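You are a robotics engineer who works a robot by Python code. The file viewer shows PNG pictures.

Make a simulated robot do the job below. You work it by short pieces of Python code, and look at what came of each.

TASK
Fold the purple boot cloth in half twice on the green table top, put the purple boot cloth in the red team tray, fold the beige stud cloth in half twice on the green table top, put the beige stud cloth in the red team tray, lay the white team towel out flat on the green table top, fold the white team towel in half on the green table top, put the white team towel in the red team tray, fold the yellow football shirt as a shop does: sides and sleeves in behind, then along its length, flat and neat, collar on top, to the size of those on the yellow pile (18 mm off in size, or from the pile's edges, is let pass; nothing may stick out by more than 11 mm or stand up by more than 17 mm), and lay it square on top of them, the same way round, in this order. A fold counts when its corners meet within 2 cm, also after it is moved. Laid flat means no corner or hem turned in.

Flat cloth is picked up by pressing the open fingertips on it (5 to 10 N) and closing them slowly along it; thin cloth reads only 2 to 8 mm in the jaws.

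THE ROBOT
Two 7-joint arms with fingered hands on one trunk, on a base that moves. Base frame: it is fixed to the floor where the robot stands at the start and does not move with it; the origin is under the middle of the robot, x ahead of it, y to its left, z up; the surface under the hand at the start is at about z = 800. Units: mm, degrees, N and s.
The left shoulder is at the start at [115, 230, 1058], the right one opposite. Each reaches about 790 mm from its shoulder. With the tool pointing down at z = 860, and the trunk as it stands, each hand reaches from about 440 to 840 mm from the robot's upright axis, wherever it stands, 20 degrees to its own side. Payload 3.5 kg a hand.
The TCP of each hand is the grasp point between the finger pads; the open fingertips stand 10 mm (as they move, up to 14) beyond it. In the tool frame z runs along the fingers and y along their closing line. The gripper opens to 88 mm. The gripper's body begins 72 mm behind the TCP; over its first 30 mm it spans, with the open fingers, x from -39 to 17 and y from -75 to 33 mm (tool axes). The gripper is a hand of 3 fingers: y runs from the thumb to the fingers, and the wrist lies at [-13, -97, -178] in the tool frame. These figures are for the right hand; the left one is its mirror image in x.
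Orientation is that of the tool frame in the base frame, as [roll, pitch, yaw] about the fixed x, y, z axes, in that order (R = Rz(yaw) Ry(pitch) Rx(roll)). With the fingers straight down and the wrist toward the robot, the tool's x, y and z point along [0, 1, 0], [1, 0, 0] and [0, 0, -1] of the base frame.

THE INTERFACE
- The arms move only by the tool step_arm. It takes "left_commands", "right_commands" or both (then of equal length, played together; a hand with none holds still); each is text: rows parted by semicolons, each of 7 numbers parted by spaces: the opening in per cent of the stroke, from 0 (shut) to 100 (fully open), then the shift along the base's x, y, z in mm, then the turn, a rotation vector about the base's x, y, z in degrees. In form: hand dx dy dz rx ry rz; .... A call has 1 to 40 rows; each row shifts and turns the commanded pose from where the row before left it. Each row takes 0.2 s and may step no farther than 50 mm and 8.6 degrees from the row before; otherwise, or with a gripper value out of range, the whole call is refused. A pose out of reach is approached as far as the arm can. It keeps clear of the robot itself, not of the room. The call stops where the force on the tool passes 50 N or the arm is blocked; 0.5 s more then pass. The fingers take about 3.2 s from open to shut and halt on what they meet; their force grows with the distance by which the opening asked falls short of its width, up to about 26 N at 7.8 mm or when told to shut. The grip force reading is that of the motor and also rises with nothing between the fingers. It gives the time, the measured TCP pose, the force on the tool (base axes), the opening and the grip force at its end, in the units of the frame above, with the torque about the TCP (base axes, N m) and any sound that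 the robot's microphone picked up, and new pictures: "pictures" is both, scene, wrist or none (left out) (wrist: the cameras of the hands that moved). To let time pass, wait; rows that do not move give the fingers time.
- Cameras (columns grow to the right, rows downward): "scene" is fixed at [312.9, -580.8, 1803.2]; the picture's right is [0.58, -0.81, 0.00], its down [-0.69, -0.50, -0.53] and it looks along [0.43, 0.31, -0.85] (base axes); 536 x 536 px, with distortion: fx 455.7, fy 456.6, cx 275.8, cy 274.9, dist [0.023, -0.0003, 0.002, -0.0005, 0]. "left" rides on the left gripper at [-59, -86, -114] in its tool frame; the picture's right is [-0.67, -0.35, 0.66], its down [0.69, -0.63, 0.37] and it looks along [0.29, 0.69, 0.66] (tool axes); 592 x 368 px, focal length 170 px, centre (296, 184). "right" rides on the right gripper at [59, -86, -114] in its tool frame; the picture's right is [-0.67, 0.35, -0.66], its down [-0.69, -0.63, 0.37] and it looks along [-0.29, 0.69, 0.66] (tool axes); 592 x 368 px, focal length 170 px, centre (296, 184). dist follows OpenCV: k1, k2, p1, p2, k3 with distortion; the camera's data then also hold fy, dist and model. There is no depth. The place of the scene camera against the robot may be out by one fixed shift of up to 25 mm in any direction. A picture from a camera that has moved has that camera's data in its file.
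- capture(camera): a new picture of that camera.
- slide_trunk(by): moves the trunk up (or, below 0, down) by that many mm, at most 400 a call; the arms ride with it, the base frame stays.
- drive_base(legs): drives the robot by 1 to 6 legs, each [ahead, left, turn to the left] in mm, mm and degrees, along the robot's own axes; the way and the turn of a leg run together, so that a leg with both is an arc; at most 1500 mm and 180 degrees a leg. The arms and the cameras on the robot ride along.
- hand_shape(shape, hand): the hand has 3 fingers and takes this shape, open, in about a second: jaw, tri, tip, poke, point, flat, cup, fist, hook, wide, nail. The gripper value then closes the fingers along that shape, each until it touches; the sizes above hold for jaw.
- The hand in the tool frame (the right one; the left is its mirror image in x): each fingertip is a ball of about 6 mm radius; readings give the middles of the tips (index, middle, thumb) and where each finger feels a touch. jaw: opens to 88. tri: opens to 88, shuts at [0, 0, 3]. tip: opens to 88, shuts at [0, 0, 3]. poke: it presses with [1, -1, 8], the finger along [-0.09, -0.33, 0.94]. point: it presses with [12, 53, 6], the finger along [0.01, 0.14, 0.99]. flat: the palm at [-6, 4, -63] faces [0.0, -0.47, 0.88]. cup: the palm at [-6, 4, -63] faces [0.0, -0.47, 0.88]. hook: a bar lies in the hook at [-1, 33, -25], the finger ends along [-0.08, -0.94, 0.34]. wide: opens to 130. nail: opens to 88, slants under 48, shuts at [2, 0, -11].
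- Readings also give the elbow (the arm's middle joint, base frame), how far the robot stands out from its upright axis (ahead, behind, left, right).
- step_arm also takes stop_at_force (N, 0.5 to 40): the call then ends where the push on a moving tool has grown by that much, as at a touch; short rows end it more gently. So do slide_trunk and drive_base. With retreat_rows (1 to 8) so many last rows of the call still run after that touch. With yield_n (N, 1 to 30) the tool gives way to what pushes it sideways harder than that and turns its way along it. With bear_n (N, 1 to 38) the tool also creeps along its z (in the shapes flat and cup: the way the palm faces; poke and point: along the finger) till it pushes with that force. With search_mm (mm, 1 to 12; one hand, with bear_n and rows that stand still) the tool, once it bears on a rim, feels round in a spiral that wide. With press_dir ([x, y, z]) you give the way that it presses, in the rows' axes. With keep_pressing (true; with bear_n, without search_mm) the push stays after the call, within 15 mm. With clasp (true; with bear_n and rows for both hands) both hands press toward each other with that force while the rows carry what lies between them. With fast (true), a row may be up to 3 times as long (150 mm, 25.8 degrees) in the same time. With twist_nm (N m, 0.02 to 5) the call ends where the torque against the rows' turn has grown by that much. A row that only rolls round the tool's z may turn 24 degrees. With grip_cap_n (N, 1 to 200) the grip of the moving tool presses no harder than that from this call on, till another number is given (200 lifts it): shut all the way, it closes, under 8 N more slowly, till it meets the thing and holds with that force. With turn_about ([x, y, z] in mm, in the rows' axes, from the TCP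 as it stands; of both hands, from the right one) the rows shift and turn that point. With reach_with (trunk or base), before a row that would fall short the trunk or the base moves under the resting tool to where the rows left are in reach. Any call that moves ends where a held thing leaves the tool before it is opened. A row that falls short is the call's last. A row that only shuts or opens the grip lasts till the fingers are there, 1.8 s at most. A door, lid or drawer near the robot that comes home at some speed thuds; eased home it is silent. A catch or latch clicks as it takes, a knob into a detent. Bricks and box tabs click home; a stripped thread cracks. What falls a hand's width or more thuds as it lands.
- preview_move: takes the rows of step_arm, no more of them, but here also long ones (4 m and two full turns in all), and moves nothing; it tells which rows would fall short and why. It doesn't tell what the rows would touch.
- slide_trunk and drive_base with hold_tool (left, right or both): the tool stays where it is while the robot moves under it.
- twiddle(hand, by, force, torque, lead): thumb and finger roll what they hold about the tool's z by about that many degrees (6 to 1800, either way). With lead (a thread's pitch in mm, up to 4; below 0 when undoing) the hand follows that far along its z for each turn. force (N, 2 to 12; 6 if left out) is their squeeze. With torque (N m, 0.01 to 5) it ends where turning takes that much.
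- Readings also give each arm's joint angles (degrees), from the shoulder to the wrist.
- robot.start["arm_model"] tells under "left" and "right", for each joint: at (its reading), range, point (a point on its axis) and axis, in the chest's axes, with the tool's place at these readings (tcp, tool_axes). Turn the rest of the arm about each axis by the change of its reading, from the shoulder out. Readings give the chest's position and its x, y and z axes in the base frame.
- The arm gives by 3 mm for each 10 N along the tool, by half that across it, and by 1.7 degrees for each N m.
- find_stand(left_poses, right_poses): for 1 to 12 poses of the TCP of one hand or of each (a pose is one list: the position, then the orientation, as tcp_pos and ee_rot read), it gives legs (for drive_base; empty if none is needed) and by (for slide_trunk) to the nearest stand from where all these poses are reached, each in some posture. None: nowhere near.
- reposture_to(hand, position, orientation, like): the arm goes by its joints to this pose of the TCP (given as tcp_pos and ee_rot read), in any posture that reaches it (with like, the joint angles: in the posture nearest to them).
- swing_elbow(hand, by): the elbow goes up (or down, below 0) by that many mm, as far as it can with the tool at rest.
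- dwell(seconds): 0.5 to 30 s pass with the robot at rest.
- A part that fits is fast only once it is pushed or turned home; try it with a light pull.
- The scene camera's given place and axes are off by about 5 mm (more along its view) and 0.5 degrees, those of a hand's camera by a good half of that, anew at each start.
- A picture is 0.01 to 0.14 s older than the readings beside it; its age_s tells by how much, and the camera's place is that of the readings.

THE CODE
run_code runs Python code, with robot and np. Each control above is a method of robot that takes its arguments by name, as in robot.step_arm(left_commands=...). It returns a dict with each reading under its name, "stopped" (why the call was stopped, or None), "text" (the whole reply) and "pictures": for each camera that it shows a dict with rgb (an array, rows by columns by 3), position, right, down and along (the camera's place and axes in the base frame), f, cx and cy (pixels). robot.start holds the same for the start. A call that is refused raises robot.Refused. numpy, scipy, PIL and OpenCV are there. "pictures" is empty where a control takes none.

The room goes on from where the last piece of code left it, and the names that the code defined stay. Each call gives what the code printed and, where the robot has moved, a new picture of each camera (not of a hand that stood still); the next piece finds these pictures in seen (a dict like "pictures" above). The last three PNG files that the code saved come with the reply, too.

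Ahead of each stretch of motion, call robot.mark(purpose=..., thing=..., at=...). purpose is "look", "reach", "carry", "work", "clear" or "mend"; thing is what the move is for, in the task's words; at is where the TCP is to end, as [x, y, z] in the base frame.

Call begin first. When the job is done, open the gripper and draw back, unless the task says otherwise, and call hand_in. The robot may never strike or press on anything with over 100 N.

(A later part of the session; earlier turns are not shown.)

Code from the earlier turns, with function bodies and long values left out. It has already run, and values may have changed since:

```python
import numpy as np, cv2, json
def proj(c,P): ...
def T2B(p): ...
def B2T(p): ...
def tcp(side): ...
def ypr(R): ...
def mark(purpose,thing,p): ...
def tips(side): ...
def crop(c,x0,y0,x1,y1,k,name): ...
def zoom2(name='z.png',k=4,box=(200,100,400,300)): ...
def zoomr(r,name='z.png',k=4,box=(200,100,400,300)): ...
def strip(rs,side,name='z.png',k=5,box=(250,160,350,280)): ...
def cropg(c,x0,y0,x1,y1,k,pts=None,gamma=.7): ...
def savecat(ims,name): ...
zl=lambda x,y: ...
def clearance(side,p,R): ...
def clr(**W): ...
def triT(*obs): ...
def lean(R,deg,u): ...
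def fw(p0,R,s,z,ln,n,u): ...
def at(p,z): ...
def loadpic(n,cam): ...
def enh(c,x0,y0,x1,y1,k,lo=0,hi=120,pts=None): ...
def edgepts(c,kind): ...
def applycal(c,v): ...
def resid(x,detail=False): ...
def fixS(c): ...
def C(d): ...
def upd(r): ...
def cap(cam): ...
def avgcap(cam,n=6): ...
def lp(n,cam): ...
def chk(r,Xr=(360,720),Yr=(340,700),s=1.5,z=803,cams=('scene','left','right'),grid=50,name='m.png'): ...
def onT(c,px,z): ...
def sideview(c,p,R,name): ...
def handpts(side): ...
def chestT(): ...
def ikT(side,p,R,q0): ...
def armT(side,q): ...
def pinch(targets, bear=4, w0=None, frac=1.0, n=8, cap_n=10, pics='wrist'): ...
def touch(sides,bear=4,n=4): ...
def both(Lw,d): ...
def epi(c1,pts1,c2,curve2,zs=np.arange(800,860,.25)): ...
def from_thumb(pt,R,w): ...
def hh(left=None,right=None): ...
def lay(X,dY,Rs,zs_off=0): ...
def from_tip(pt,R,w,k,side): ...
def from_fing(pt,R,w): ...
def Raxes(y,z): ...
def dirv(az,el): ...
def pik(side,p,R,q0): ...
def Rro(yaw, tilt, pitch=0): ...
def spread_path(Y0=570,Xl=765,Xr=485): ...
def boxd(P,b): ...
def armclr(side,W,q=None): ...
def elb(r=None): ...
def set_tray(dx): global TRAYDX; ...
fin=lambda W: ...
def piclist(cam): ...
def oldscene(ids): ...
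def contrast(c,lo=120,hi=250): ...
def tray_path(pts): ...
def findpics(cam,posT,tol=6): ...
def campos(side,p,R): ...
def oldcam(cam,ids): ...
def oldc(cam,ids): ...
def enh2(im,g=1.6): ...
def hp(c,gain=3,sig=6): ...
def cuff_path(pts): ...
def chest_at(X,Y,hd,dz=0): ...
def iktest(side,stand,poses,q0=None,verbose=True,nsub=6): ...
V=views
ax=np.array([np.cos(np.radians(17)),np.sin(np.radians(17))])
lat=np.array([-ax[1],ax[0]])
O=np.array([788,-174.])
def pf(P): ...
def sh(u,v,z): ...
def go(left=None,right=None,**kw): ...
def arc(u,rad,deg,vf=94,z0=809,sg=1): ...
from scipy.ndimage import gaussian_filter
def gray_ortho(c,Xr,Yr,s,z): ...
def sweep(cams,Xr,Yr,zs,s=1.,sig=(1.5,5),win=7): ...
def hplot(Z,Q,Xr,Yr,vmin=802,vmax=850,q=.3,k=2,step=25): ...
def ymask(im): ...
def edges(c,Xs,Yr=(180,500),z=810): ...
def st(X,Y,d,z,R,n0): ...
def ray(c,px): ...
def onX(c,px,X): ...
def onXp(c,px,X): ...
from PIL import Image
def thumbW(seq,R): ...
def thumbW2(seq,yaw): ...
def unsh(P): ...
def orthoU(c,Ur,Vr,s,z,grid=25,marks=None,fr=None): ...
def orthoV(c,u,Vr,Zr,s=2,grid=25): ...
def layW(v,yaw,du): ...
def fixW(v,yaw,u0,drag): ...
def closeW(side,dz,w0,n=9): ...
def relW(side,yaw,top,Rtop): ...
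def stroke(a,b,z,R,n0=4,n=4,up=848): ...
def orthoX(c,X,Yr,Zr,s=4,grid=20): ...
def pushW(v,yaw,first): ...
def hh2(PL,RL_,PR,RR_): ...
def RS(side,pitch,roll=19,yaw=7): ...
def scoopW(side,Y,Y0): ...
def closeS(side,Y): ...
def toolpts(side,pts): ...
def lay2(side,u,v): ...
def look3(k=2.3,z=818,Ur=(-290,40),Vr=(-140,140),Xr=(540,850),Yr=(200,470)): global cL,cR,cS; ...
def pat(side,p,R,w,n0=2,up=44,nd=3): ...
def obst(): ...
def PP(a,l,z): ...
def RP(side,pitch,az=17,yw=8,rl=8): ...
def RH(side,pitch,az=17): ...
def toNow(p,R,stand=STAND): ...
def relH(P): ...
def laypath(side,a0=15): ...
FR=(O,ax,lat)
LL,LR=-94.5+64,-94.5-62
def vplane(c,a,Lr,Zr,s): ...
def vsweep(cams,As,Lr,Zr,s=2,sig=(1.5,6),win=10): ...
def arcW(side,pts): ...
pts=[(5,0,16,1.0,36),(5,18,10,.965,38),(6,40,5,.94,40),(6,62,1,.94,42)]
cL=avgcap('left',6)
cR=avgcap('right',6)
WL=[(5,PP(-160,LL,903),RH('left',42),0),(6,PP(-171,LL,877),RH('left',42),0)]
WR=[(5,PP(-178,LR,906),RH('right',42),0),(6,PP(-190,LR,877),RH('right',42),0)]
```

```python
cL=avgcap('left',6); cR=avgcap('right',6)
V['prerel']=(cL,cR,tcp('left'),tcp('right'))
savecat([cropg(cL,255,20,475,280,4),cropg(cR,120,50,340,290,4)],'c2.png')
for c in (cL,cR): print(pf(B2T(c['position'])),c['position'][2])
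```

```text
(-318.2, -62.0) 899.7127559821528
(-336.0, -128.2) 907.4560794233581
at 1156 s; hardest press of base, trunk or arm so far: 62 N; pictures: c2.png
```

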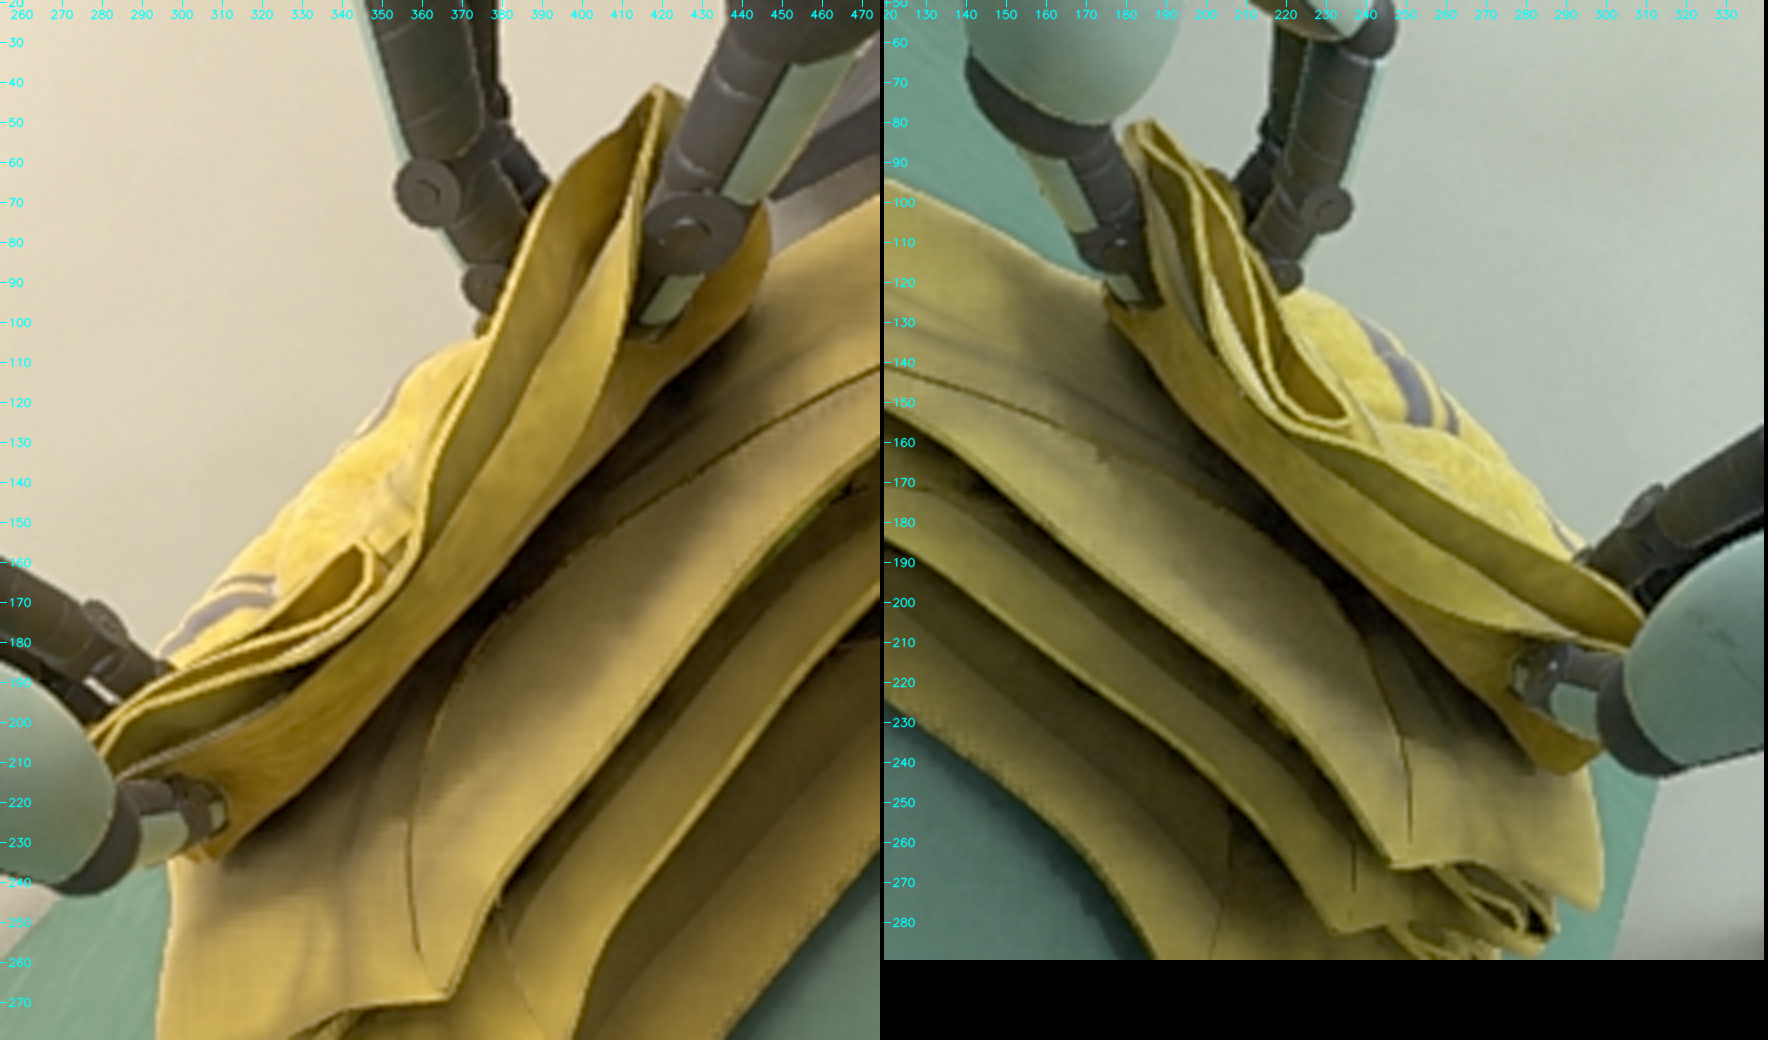

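```python
def vview(c,a,Lr=(-230,40),Zr=(820,930),s=5,grid=20):
    im=vplane(c,a,Lr,Zr,s)[0]; im=(255*(im/255.)**.8).astype(np.uint8); ov=im.copy(); H,W=im.shape[:2]
    zs=range(int(np.ceil(Zr[0]/grid))*grid,Zr[1],grid); ls=range(int(np.ceil(Lr[0]/grid))*grid,Lr[1],grid)
    for z in zs: cv2.line(ov,(0,int((Zr[1]-z)*s)),(W,int((Zr[1]-z)*s)),(255,255,255),1)
    for l in ls: cv2.line(ov,(int((Lr[1]-l)*s),0),(int((Lr[1]-l)*s),H),(255,255,255),1)
    im=cv2.addWeighted(im,.75,ov,.25,0)
    for z in zs: cv2.putText(im,str(z),(2,int((Zr[1]-z)*s)-2),0,.45,(0,255,255),1,cv2.LINE_AA)
    for l in ls: cv2.putText(im,str(l),(int((Lr[1]-l)*s)+2,12),0,.45,(255,0,0),1,cv2.LINE_AA)
    return im
Image.fromarray(np.concatenate([vview(cL,-90),vview(cR,-90)],0)).save('c2.png')
Image.fromarray(np.concatenate([vview(cL,-200),vview(cR,-200)],0)).save('b2.png')
```

```text
at 1156 s; hardest press of base, trunk or arm so far: 62 N; pictures: c2.png, b2.png
```

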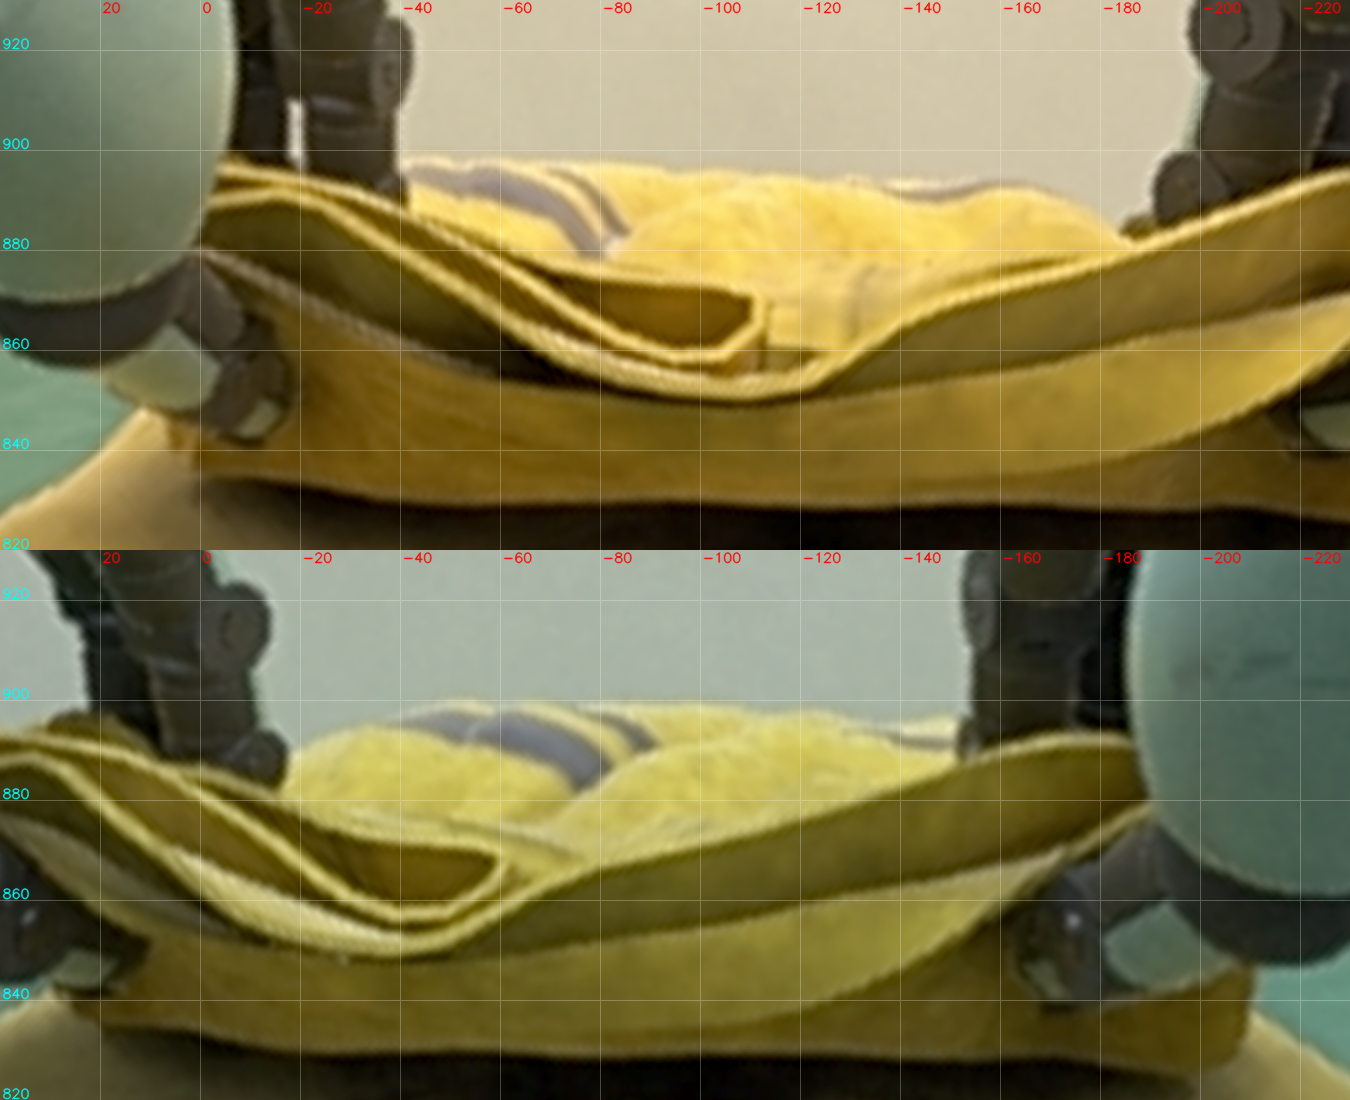

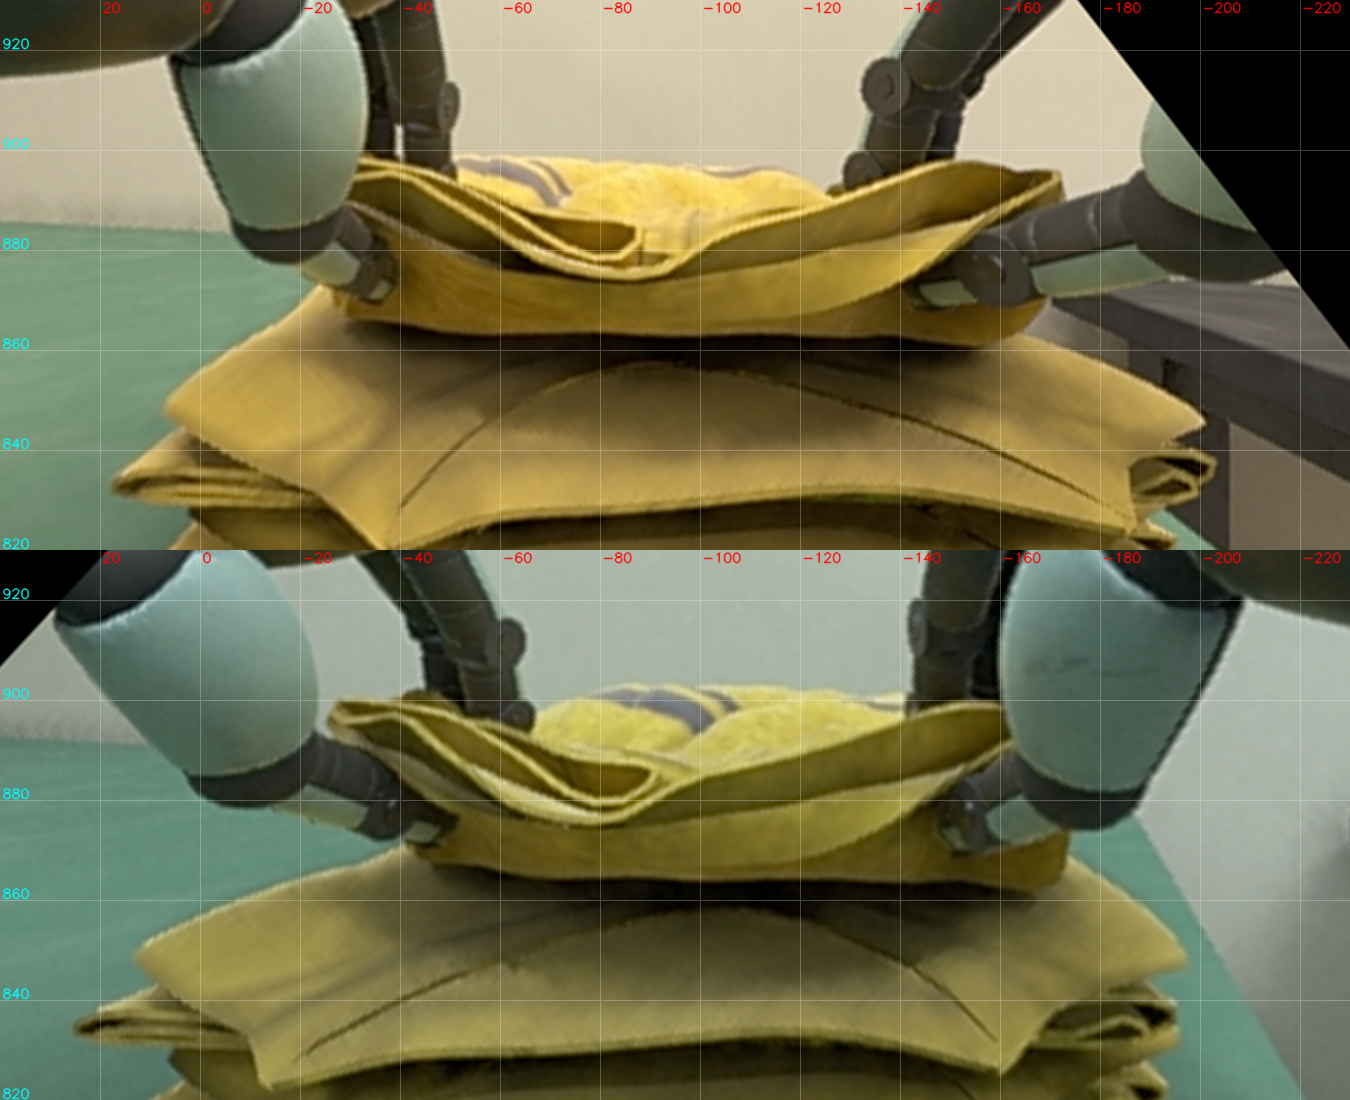

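```python
mark('work','yellow football shirt',PP(-173,LL,876))
WL=[(7,PP(-173,LL,876),RH('left',14),0)]
WR=[(7,PP(-192,LR,876),RH('right',14),0)]
hh(WL,WR)
r=go(left=WL,right=WR)
```

```text
hand-hand (18.6, 5)
left forearm clr (71, 'table', 0) elbow [ 264. -143.  888.] ikerr 0.0
right forearm clr (57, 'table', 0) elbow [ 345. -647.  915.] ikerr 0.0
left clearance (77.3, 'table4')
right clearance (77.6, 'table4')
left 7 rows, max step [0.6 4. ]
right 7 rows, max step [0.5 4. ]
t 1158.1 stopped None base [  78.4 -398.9    5. ] chest z 1154.2
  left [ 631.4 -253.6  876.3] ypr [ 5.7 13.7 -2.2] w 5.5 gf 15.7 F [1.  1.1 2.6] q [35, 12, -23, 105, 24, -96, 65]
  right [ 651.  -380.   876.2] ypr [25.6 13.8  5.9] w 6.6 gf 16.0 F [0.5 0.2 1.4] q [40, 13, -23, 98, 40, -81, 44]
  >> ["left joints allow a turn about the tool's z of: [290.0, -40.0]", "right joints allow a turn about the tool's z of: [50.0, -140.0]", 'hardest press of base, trunk or arm so far: 62 N', 'stops so far: 1']
   elbows [[276.0, -108.0, 898.0], [344.0, -645.0, 913.0]]
at 1158 s; hardest press of base, trunk or arm so far: 62 N; pictures: scene, right, left
```

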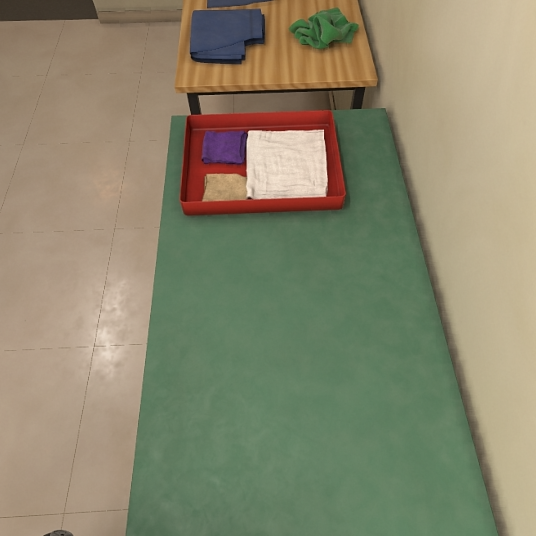

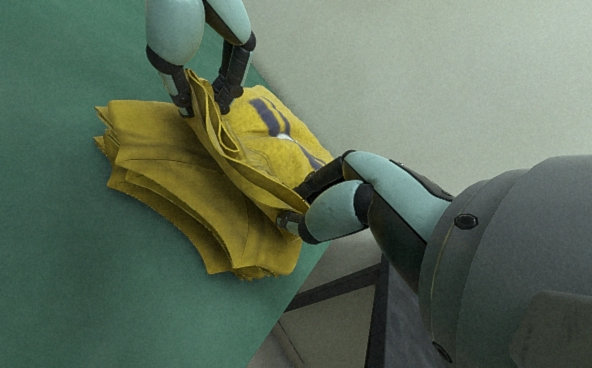

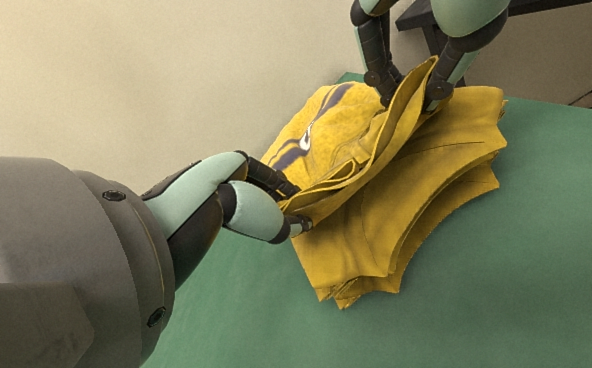

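```python
def psweep(cams,Ar,Lr,zs,s=2,sig=(1.2,5),win=9):
    sc=[]
    H=int((Ar[1]-Ar[0])*s);W=int((Lr[1]-Lr[0])*s)
    AA,VV=np.meshgrid(Ar[1]-(np.arange(H)+.5)/s,Lr[1]-(np.arange(W)+.5)/s,indexing='ij')
    P=O+AA.ravel()[:,None]*ax+VV.ravel()[:,None]*lat
    gs=[np.log(c['rgb'].astype(np.float32)[...,:2].sum(2)+20) for c in cams]
    ms=[]
    for c in cams:
        f=c['rgb'].astype(np.float32); f=cv2.GaussianBlur(f,(0,0),1)
        yel=((f[...,2]<.62*f[...,1])&(f[...,0]>.85*f[...,1])).astype(np.uint8)
        yel=cv2.morphologyEx(yel,cv2.MORPH_CLOSE,np.ones((15,15),np.uint8))
        ms.append(cv2.erode(yel,np.ones((3,3),np.uint8)).astype(np.float32))
    for z in zs:
        G=[]
        for c,g0,m0 in zip(cams,gs,ms):
            uv=proj(fixS(c),T2B(np.c_[P,np.full(len(P),z)])).astype(np.float32).reshape(H,W,2)
            g=cv2.remap(g0,uv[...,0],uv[...,1],cv2.INTER_CUBIC); mf=(cv2.remap(m0,uv[...,0],uv[...,1],cv2.INTER_LINEAR)>.99).astype(np.float32)
            G.append(((gaussian_filter(g*mf,sig[0])/np.maximum(gaussian_filter(mf,sig[0]),1e-3)-gaussian_filter(g*mf,sig[1])/np.maximum(gaussian_filter(mf,sig[1]),1e-3))*mf,mf))
        num=0;den=0
        for i in range(len(G)):
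            for j in range(i):
                m=G[i][1]*G[j][1]
                n=gaussian_filter(G[i][0]*G[j][0]*m,win)/np.sqrt(gaussian_filter(G[i][0]**2*m,win)*gaussian_filter(G[j][0]**2*m,win)+1e-10)
                w=(gaussian_filter(m,win)>.5)*m; num=num+n*w; den=den+w
        sc.append(np.where(den>0,num/np.maximum(den,1e-6)*np.minimum(1,.7+.15*den),-1))
    sc=np.array(sc); return np.array(zs)[sc.argmax(0)],sc.max(0)
def pplot(Z,Q,Ar,Lr,k=3,step=15,q=.3,z0=854,vmax=50):
    im=cv2.applyColorMap(np.clip((Z-z0)/vmax*255,0,255).astype(np.uint8),cv2.COLORMAP_TURBO)[...,::-1].copy(); im[Q<q]=60
    s=Z.shape[0]/(Ar[1]-Ar[0]); im=cv2.resize(im,None,fx=k/s,fy=k/s,interpolation=cv2.INTER_NEAREST)
    for x in range(int(np.ceil(Ar[0]/step))*step,Ar[1],step):
        cv2.putText(im,str(x),(2,int((Ar[1]-x)*k)+4),0,.4,(0,255,255),1,cv2.LINE_AA)
        for y in range(int(np.ceil(Lr[0]/step))*step,Lr[1],step):
            i,j=int((Ar[1]-x)*s),int((Lr[1]-y)*s); w=int(4*s); zz=Z[max(i-w,0):i+w,max(j-w,0):j+w]; qq=Q[max(i-w,0):i+w,max(j-w,0):j+w]>q
            if qq.size and qq.mean()>.5: cv2.putText(im,str(int(round(np.median(zz[qq])-z0))),(int((Lr[1]-y)*k)-9,int((Ar[1]-x)*k)+5),0,.45,(255,255,255),1,cv2.LINE_AA)
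    for y in range(int(np.ceil(Lr[0]/30))*30,Lr[1],30): cv2.putText(im,str(y),(int((Lr[1]-y)*k)-10,12),0,.4,(0,255,255),1,cv2.LINE_AA)
    return im
AR=(-265,35);LRG=(-230,40)
def lookP(name,z=880,extra=[]):
    global cL,cR
    cL=avgcap('left',8); cR=avgcap('right',8); V[name]=(cL,cR,tcp('left'),tcp('right'))
    Z,Q=psweep([cL,cR]+extra,AR,LRG,np.arange(845,915,1.5))
    savecat([orthoU(c,AR,LRG,3,z,fr=FR) for c in (cL,cR)],'b2.png')
    savecat([pplot(Z,Q,AR,LRG)],'c2.png'); return Z,Q
Z,Q=lookP('held14',888)
```

```text
at 1162 s; hardest press of base, trunk or arm so far: 62 N; pictures: b2.png, c2.png
```

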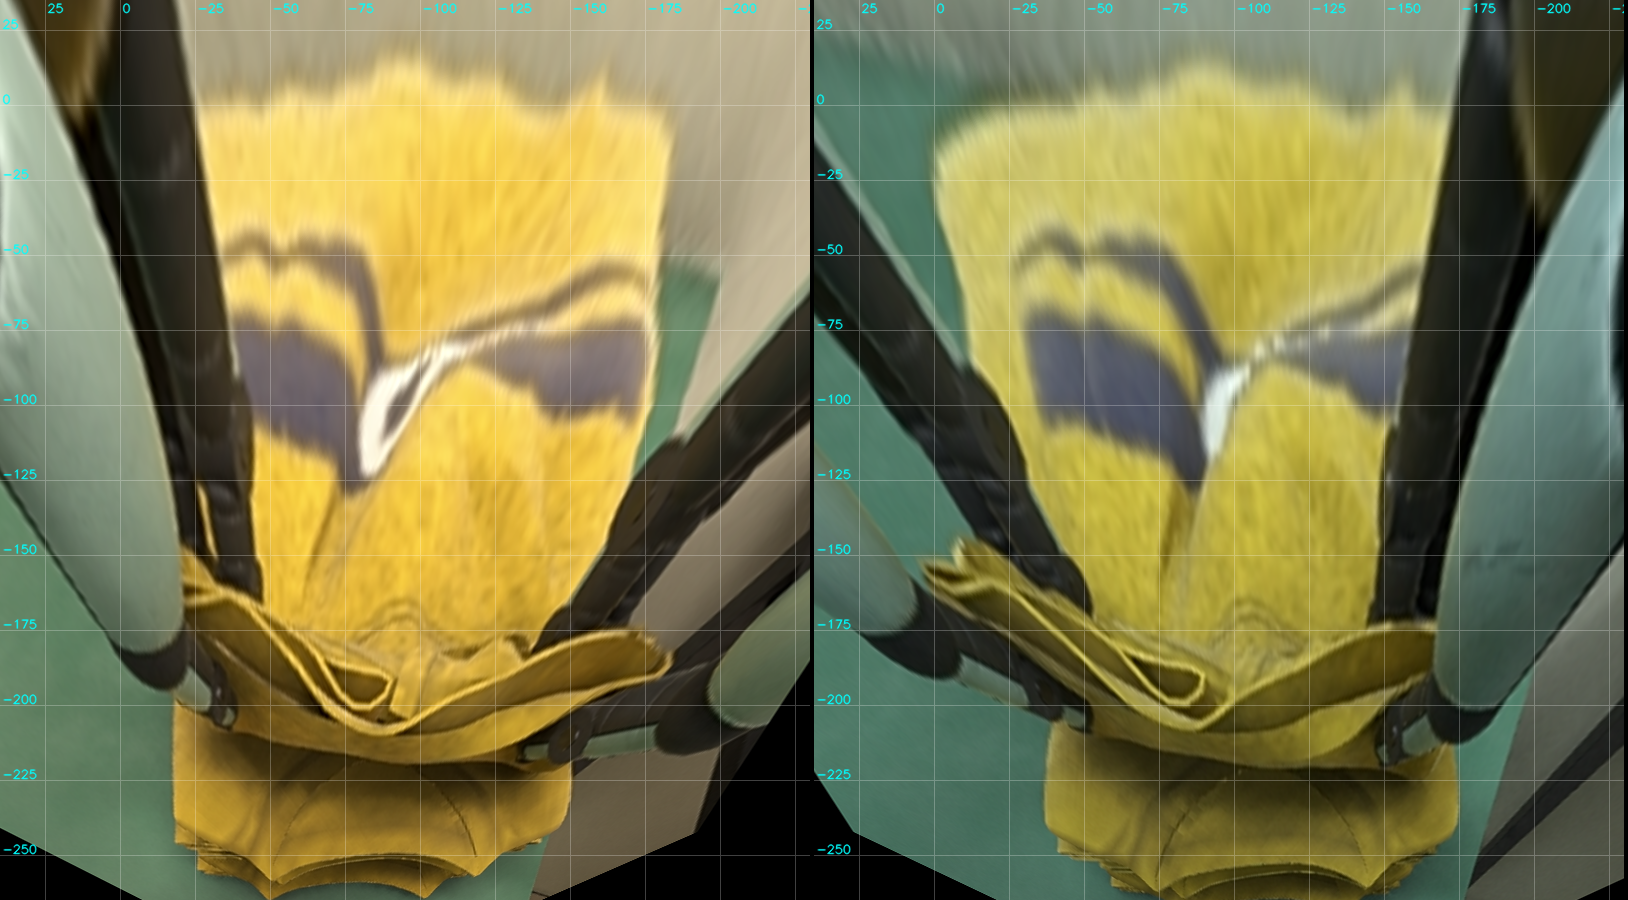

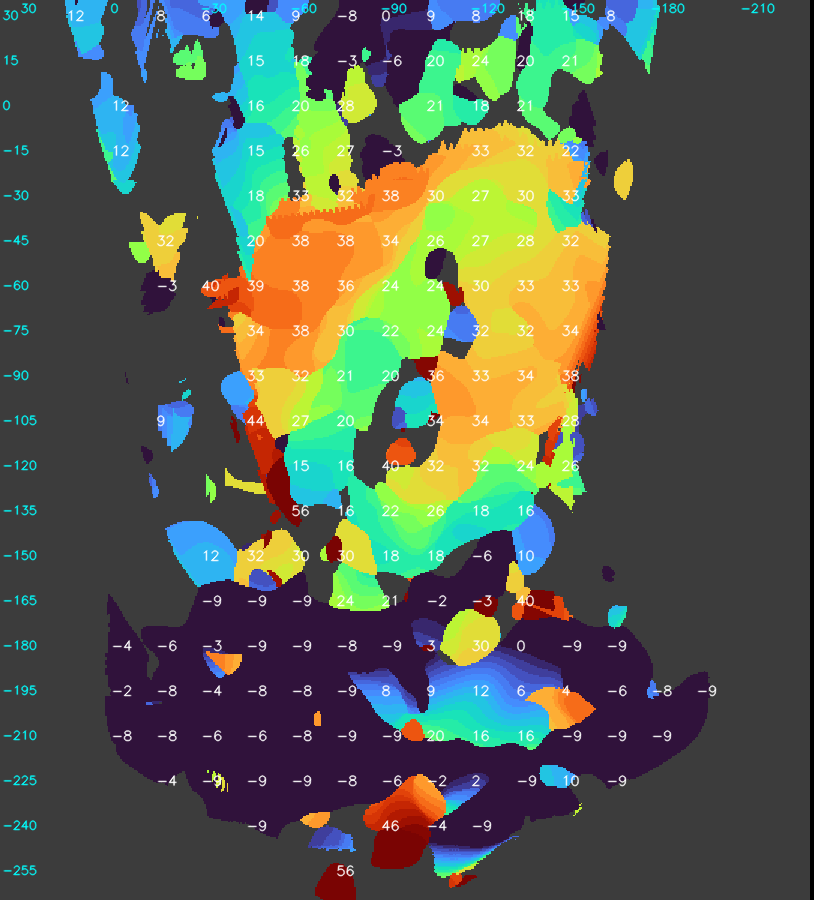

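```python
savecat([cropg(cL,275,50,445,235,6,gamma=1.1),cropg(cR,170,60,320,235,6,gamma=.9)],'c2.png')
```

```text
at 1162 s; hardest press of base, trunk or arm so far: 62 N; pictures: c2.png
```

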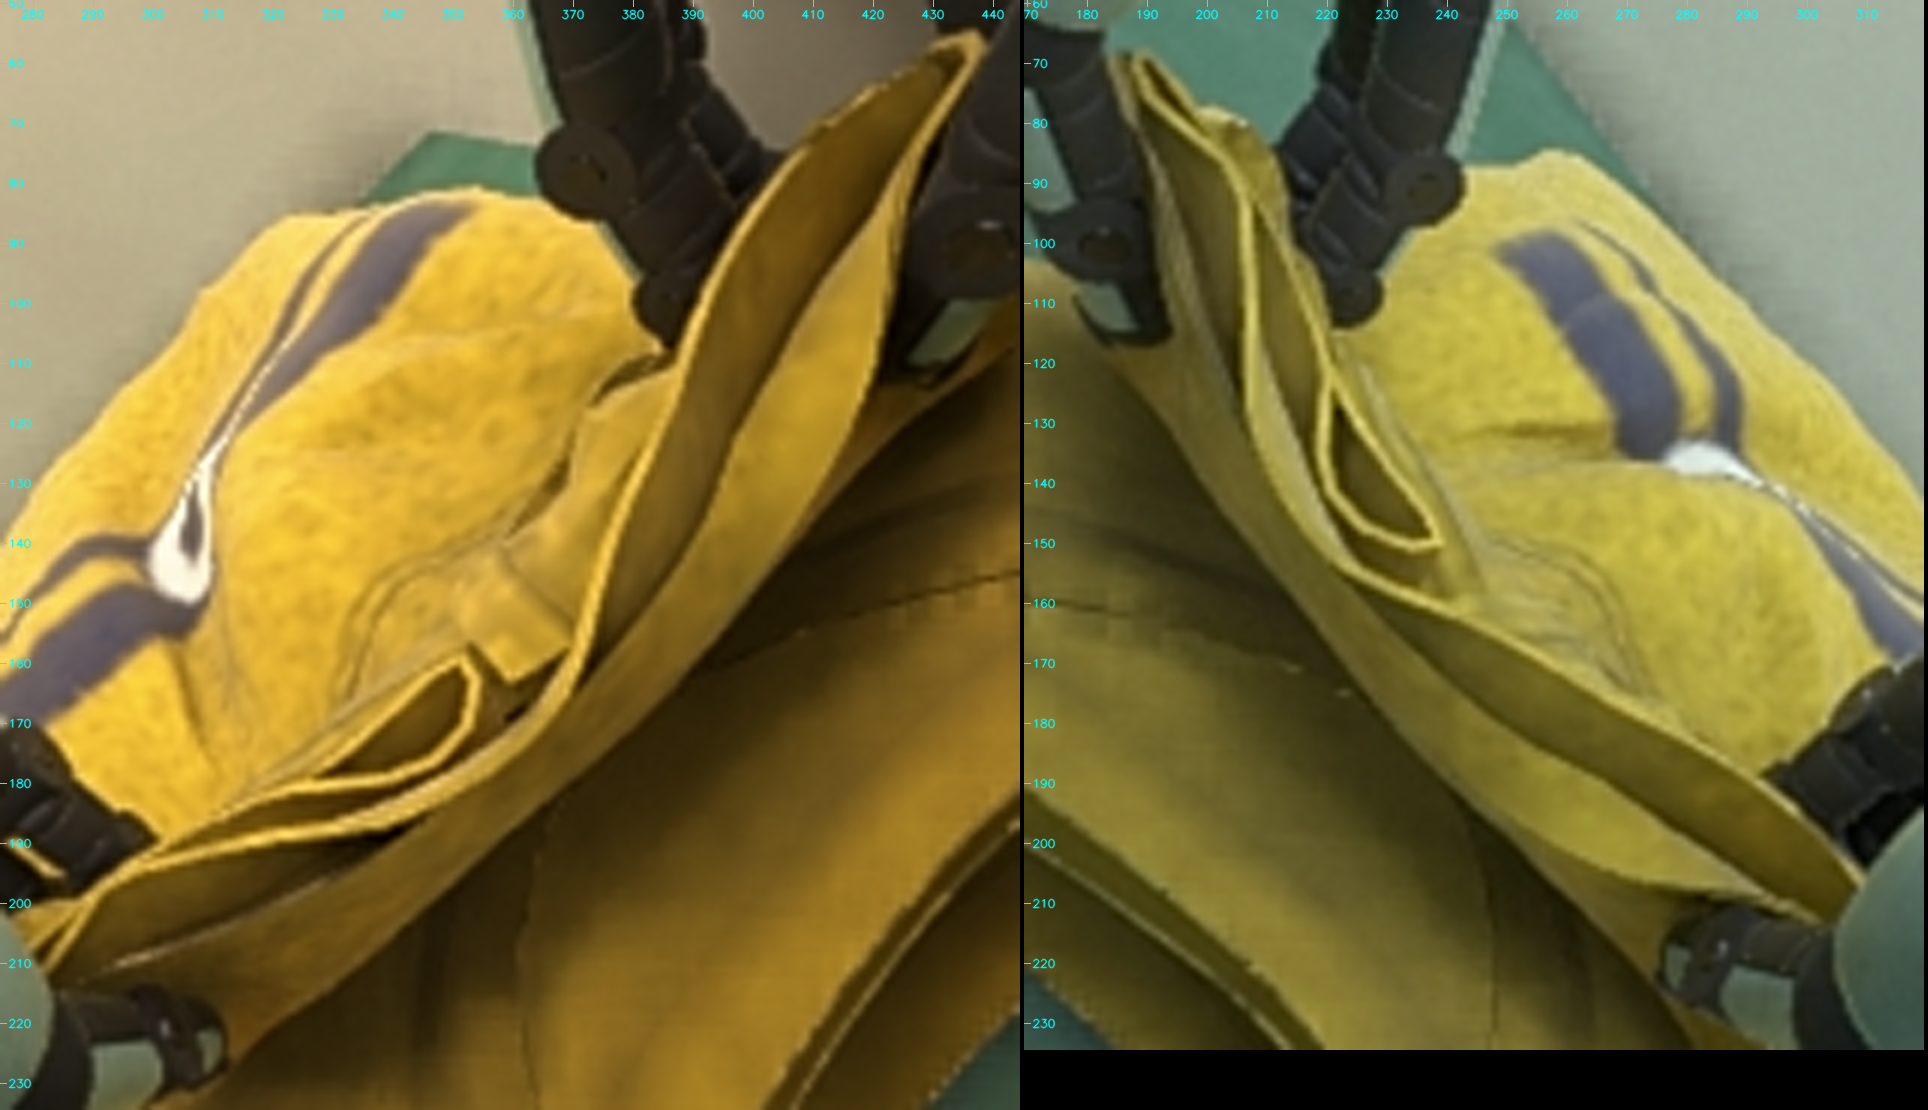

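```python
for s in ('left','right'): print(s,[(pf(t),round(t[2],1)) for t in tips(s)])
def RO(side,pitch): return RP(side,pitch,17,yw=7,rl=7)
fL=tips('left')[:2].mean(0); fR=tips('right')[:2].mean(0)
def relW(side,f,dl):
    a,l=pf(f); W=[]
    for n,w,pit,z,da,w_prev in ((3,22,12,873,0,6),(4,44,8,870,-1,22),(5,70,6,869,-2,44)):
        R=RH(side,pit) if w<30 else RO(side,pit)
        W.append((n,from_fing(PP(a+da,l+dl*w/70,z),R,w),R,(w_prev,w)))
    return W
WL=relW('left',fL,0); WR=relW('right',fR,0)
for W in (WL,WR):
    for w in W:
        th=w[1]+w[2]@np.array([0,-(w[3][1]/2+6),2.8]); print(pf(w[1]),w[1][2].round(1),'thumb',pf(th),th[2].round(1))
print(hh(WL,WR),armclr('right',WR),armclr('left',WL))
```

```text
left [((-164.6, -39.4), np.float64(875.9)), ((-162.2, -22.5), np.float64(875.5)), ((-180.4, -29.5), np.float64(872.7))]
right [((-182.9, -150.9), np.float64(875.6)), ((-180.4, -163.6), np.float64(874.7)), ((-196.0, -154.9), np.float64(874.8))]
(-180.6, -27.3) 872.6 thumb (-196.4, -24.3) 866.4
(-192.6, -27.1) 869.2 thumb (-219.8, -24.0) 862.6
(-206.5, -25.5) 867.9 thumb (-246.7, -20.8) 860.9
(-199.1, -160.0) 872.6 thumb (-215.0, -162.0) 866.3
(-210.9, -161.0) 869.2 thumb (-238.1, -164.1) 862.6
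(-224.8, -162.6) 867.9 thumb (-265.0, -167.3) 860.9
hand-hand (20.3, 0)
20.3 ((63, 'table', 9), array([ 337., -645.,  908.]), array([ 38.,  13., -22., 101.,  46., -94.,  49.]), 0.1) ((81, 'table', 5), array([ 261., -131.,  886.]), array([  32.,    7.,  -19.,  108.,   30., -106.,   69.]), 0.1)
at 1162 s; hardest press of base, trunk or arm so far: 62 N; pictures: none, as the robot has not moved
```

```python
mark('clear','yellow football shirt',WL[-1][1])
r=go(left=WL,right=WR)
for s in ('left','right'): print(s,[(pf(t),round(t[2],1)) for t in tips(s)])
```

```text
left forearm clr (81, 'table', 5) elbow [ 261. -131.  886.] ikerr 0.1
right forearm clr (63, 'table', 9) elbow [ 337. -645.  908.] ikerr 0.1
left clearance (84.9, 'table5')
right clearance (84.9, 'table5')
left 12 rows, max step [3.7 1.6]
right 12 rows, max step [3.8 1. ]
t 1165.3 stopped None base [  78.4 -398.9    5. ] chest z 1154.1
  left [ 598.2 -258.4  867.6] ypr [10.   6.2 -6.1] w 70.6 gf 0.0 F [ 2.  -0.3  2.7] q [34, 13, -24, 108, 34, -107, 76]
  right [ 620.3 -395.5  867.7] ypr [24.1  6.3  6.3] w 73.3 gf 0.1 F [ 0.6 -0.6  1.4] q [38, 13, -22, 102, 45, -94, 50]
  >> ["left joints allow a turn about the tool's z of: [300.0, -40.0]", "right joints allow a turn about the tool's z of: [50.0, -150.0]", 'hardest press of base, trunk or arm so far: 62 N', 'stops so far: 1']
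   elbows [[270.0, -102.0, 896.0], [335.0, -646.0, 906.0]]
left [((-166.1, -35.7), np.float64(868.7)), ((-164.5, -21.6), np.float64(866.8)), ((-247.4, -20.4), np.float64(860.6))]
right [((-185.8, -152.6), np.float64(870.0)), ((-178.6, -165.4), np.float64(869.6)), ((-266.5, -167.6), np.float64(860.0))]
at 1165 s; hardest press of base, trunk or arm so far: 62 N; pictures: scene, right, left
```

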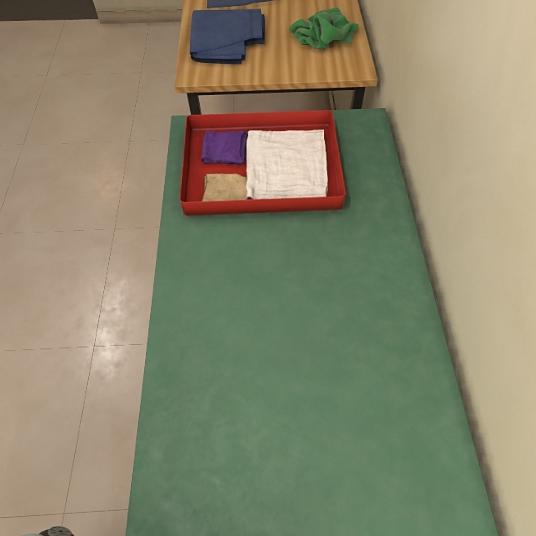

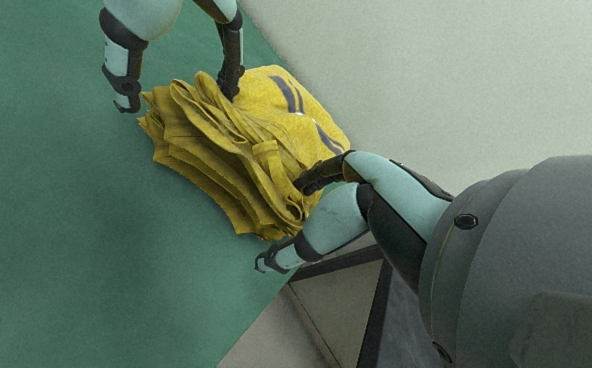

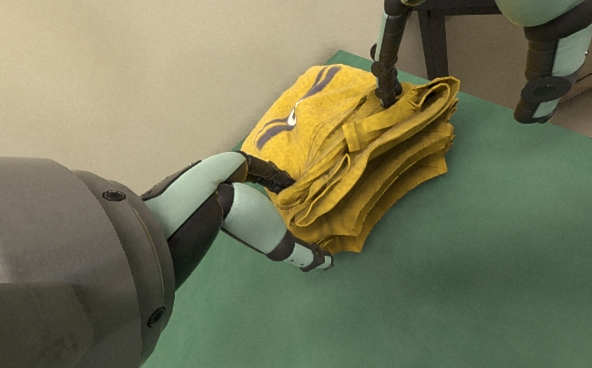

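```python
cL=avgcap('left',8); cR=avgcap('right',8); V['open']=(cL,cR,tcp('left'),tcp('right'))
savecat([orthoU(c,AR,LRG,3,872,fr=FR) for c in (cL,cR)],'b2.png')
savecat([cropg(cL,230,60,450,280,4,gamma=1.),cropg(cR,140,60,360,280,4,gamma=.9)],'c2.png')
```

```text
at 1166 s; hardest press of base, trunk or arm so far: 62 N; pictures: b2.png, c2.png
```

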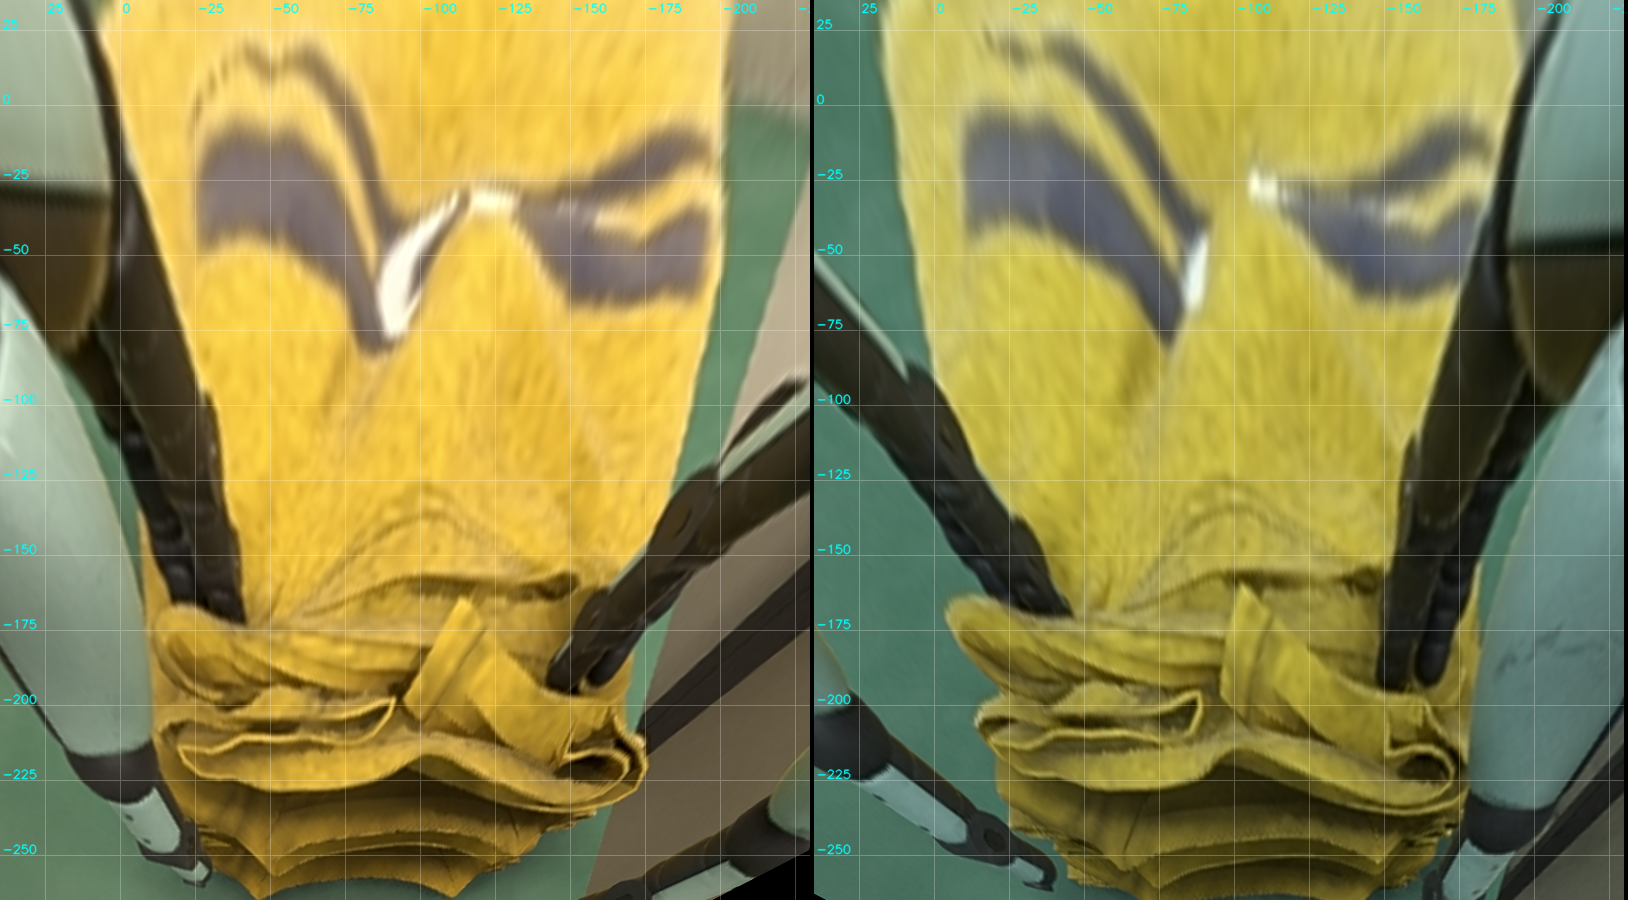

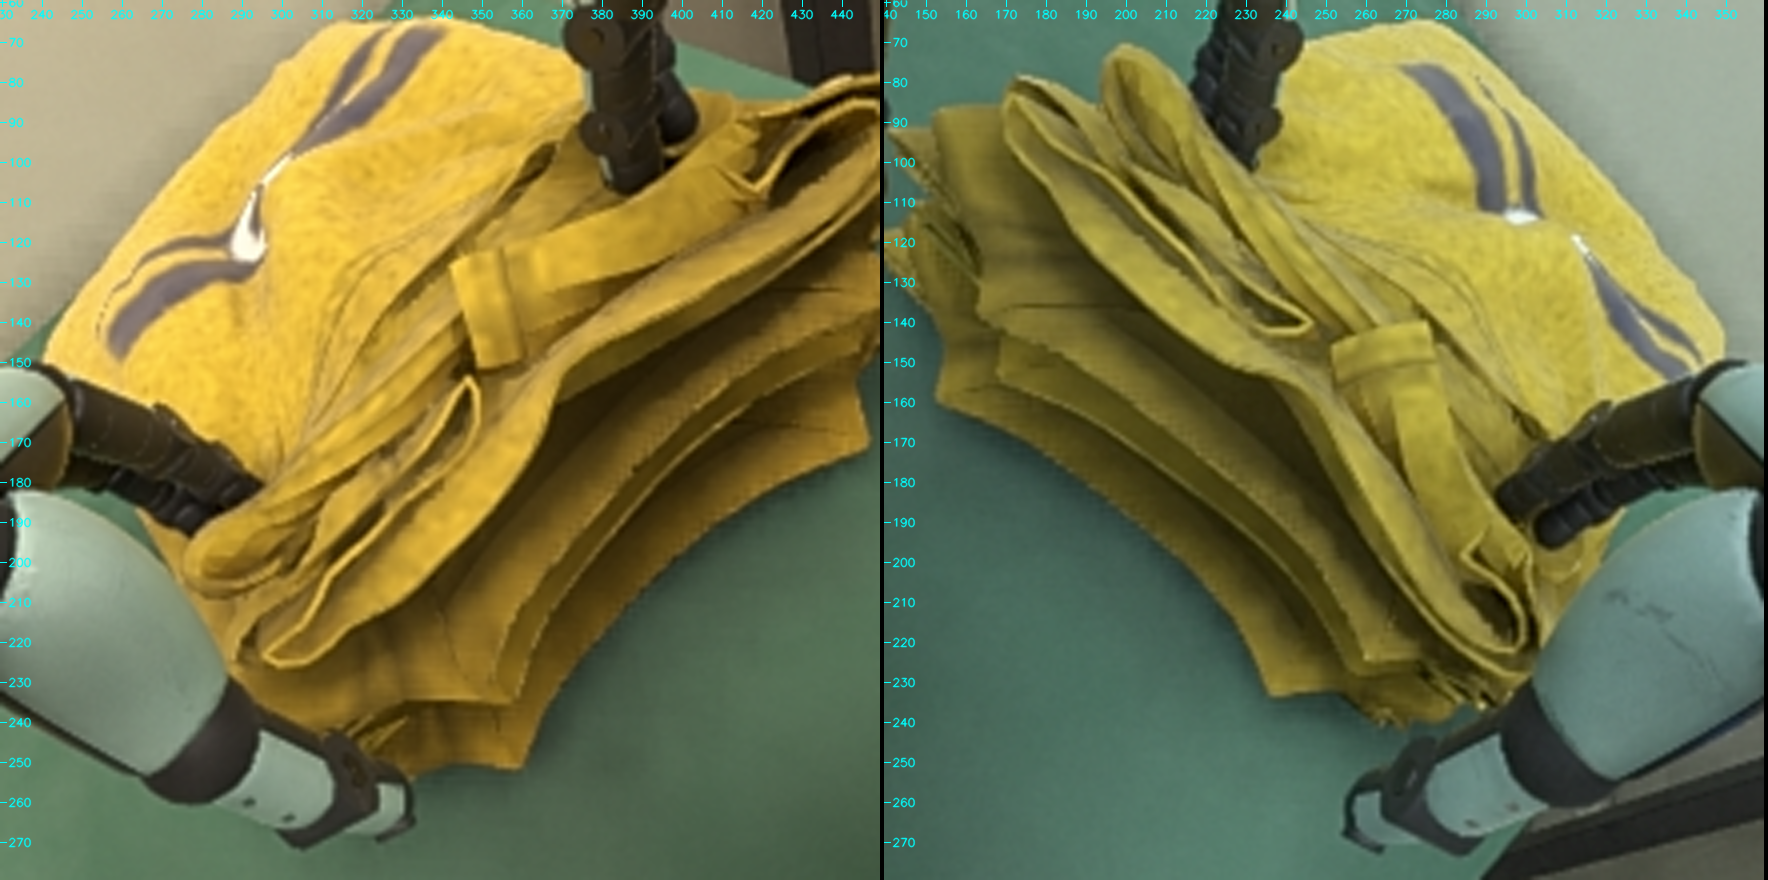

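```python
def fsw(side,pts,w,yw=7,rl=5,w_from=None):
    W=[]
    for i,(n,a,l,z,pit) in enumerate(pts):
        R=RP(side,pit,17,yw=yw,rl=rl); W.append((n,from_fing(PP(a,l,z),R,w),R,(w_from,w) if (i==0 and w_from is not None) else w))
    return W
WL=fsw('left',[(4,-176,-30,868.5,-2),(4,-196,-31,866.5,-9),(4,-218,-32,864,-12),(4,-242,-33,861.5,-12),(3,-255,-33,872,-12)],70)
print(hh(WL,None),armclr('left',WL))
mark('work','yellow football shirt',WL[-1][1])
r=go(left=WL)
```

```text
hand-hand (23.8, 13)
23.8 ((82, 'table', 5), array([ 248., -197.,  883.]), array([  31.,   -7.,  -13.,  115.,   52., -148.,   87.]), 0.5)
left forearm clr (82, 'table', 5) elbow [ 248. -197.  883.] ikerr 0.5
left clearance (79.2, 'table5')
left 19 rows, max step [7.2 2. ]
t 1170.2 stopped None base [  78.4 -398.9    5. ] chest z 1153.5
  left [ 514.5 -286.6  882.8] ypr [  9.9 -11.8  -6.6] w 69.8 gf 0.0 F [-0.9  0.3 -0.3] q [38, 15, -27, 117, 74, -145, 110]
  >> ["left joints allow a turn about the tool's z of: [160.0, -10.0]", 'hardest press of base, trunk or arm so far: 62 N', 'stops so far: 1']
   elbows [[287.0, -97.0, 907.0], [335.0, -646.0, 906.0]]
at 1170 s; hardest press of base, trunk or arm so far: 62 N; pictures: scene, left
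```

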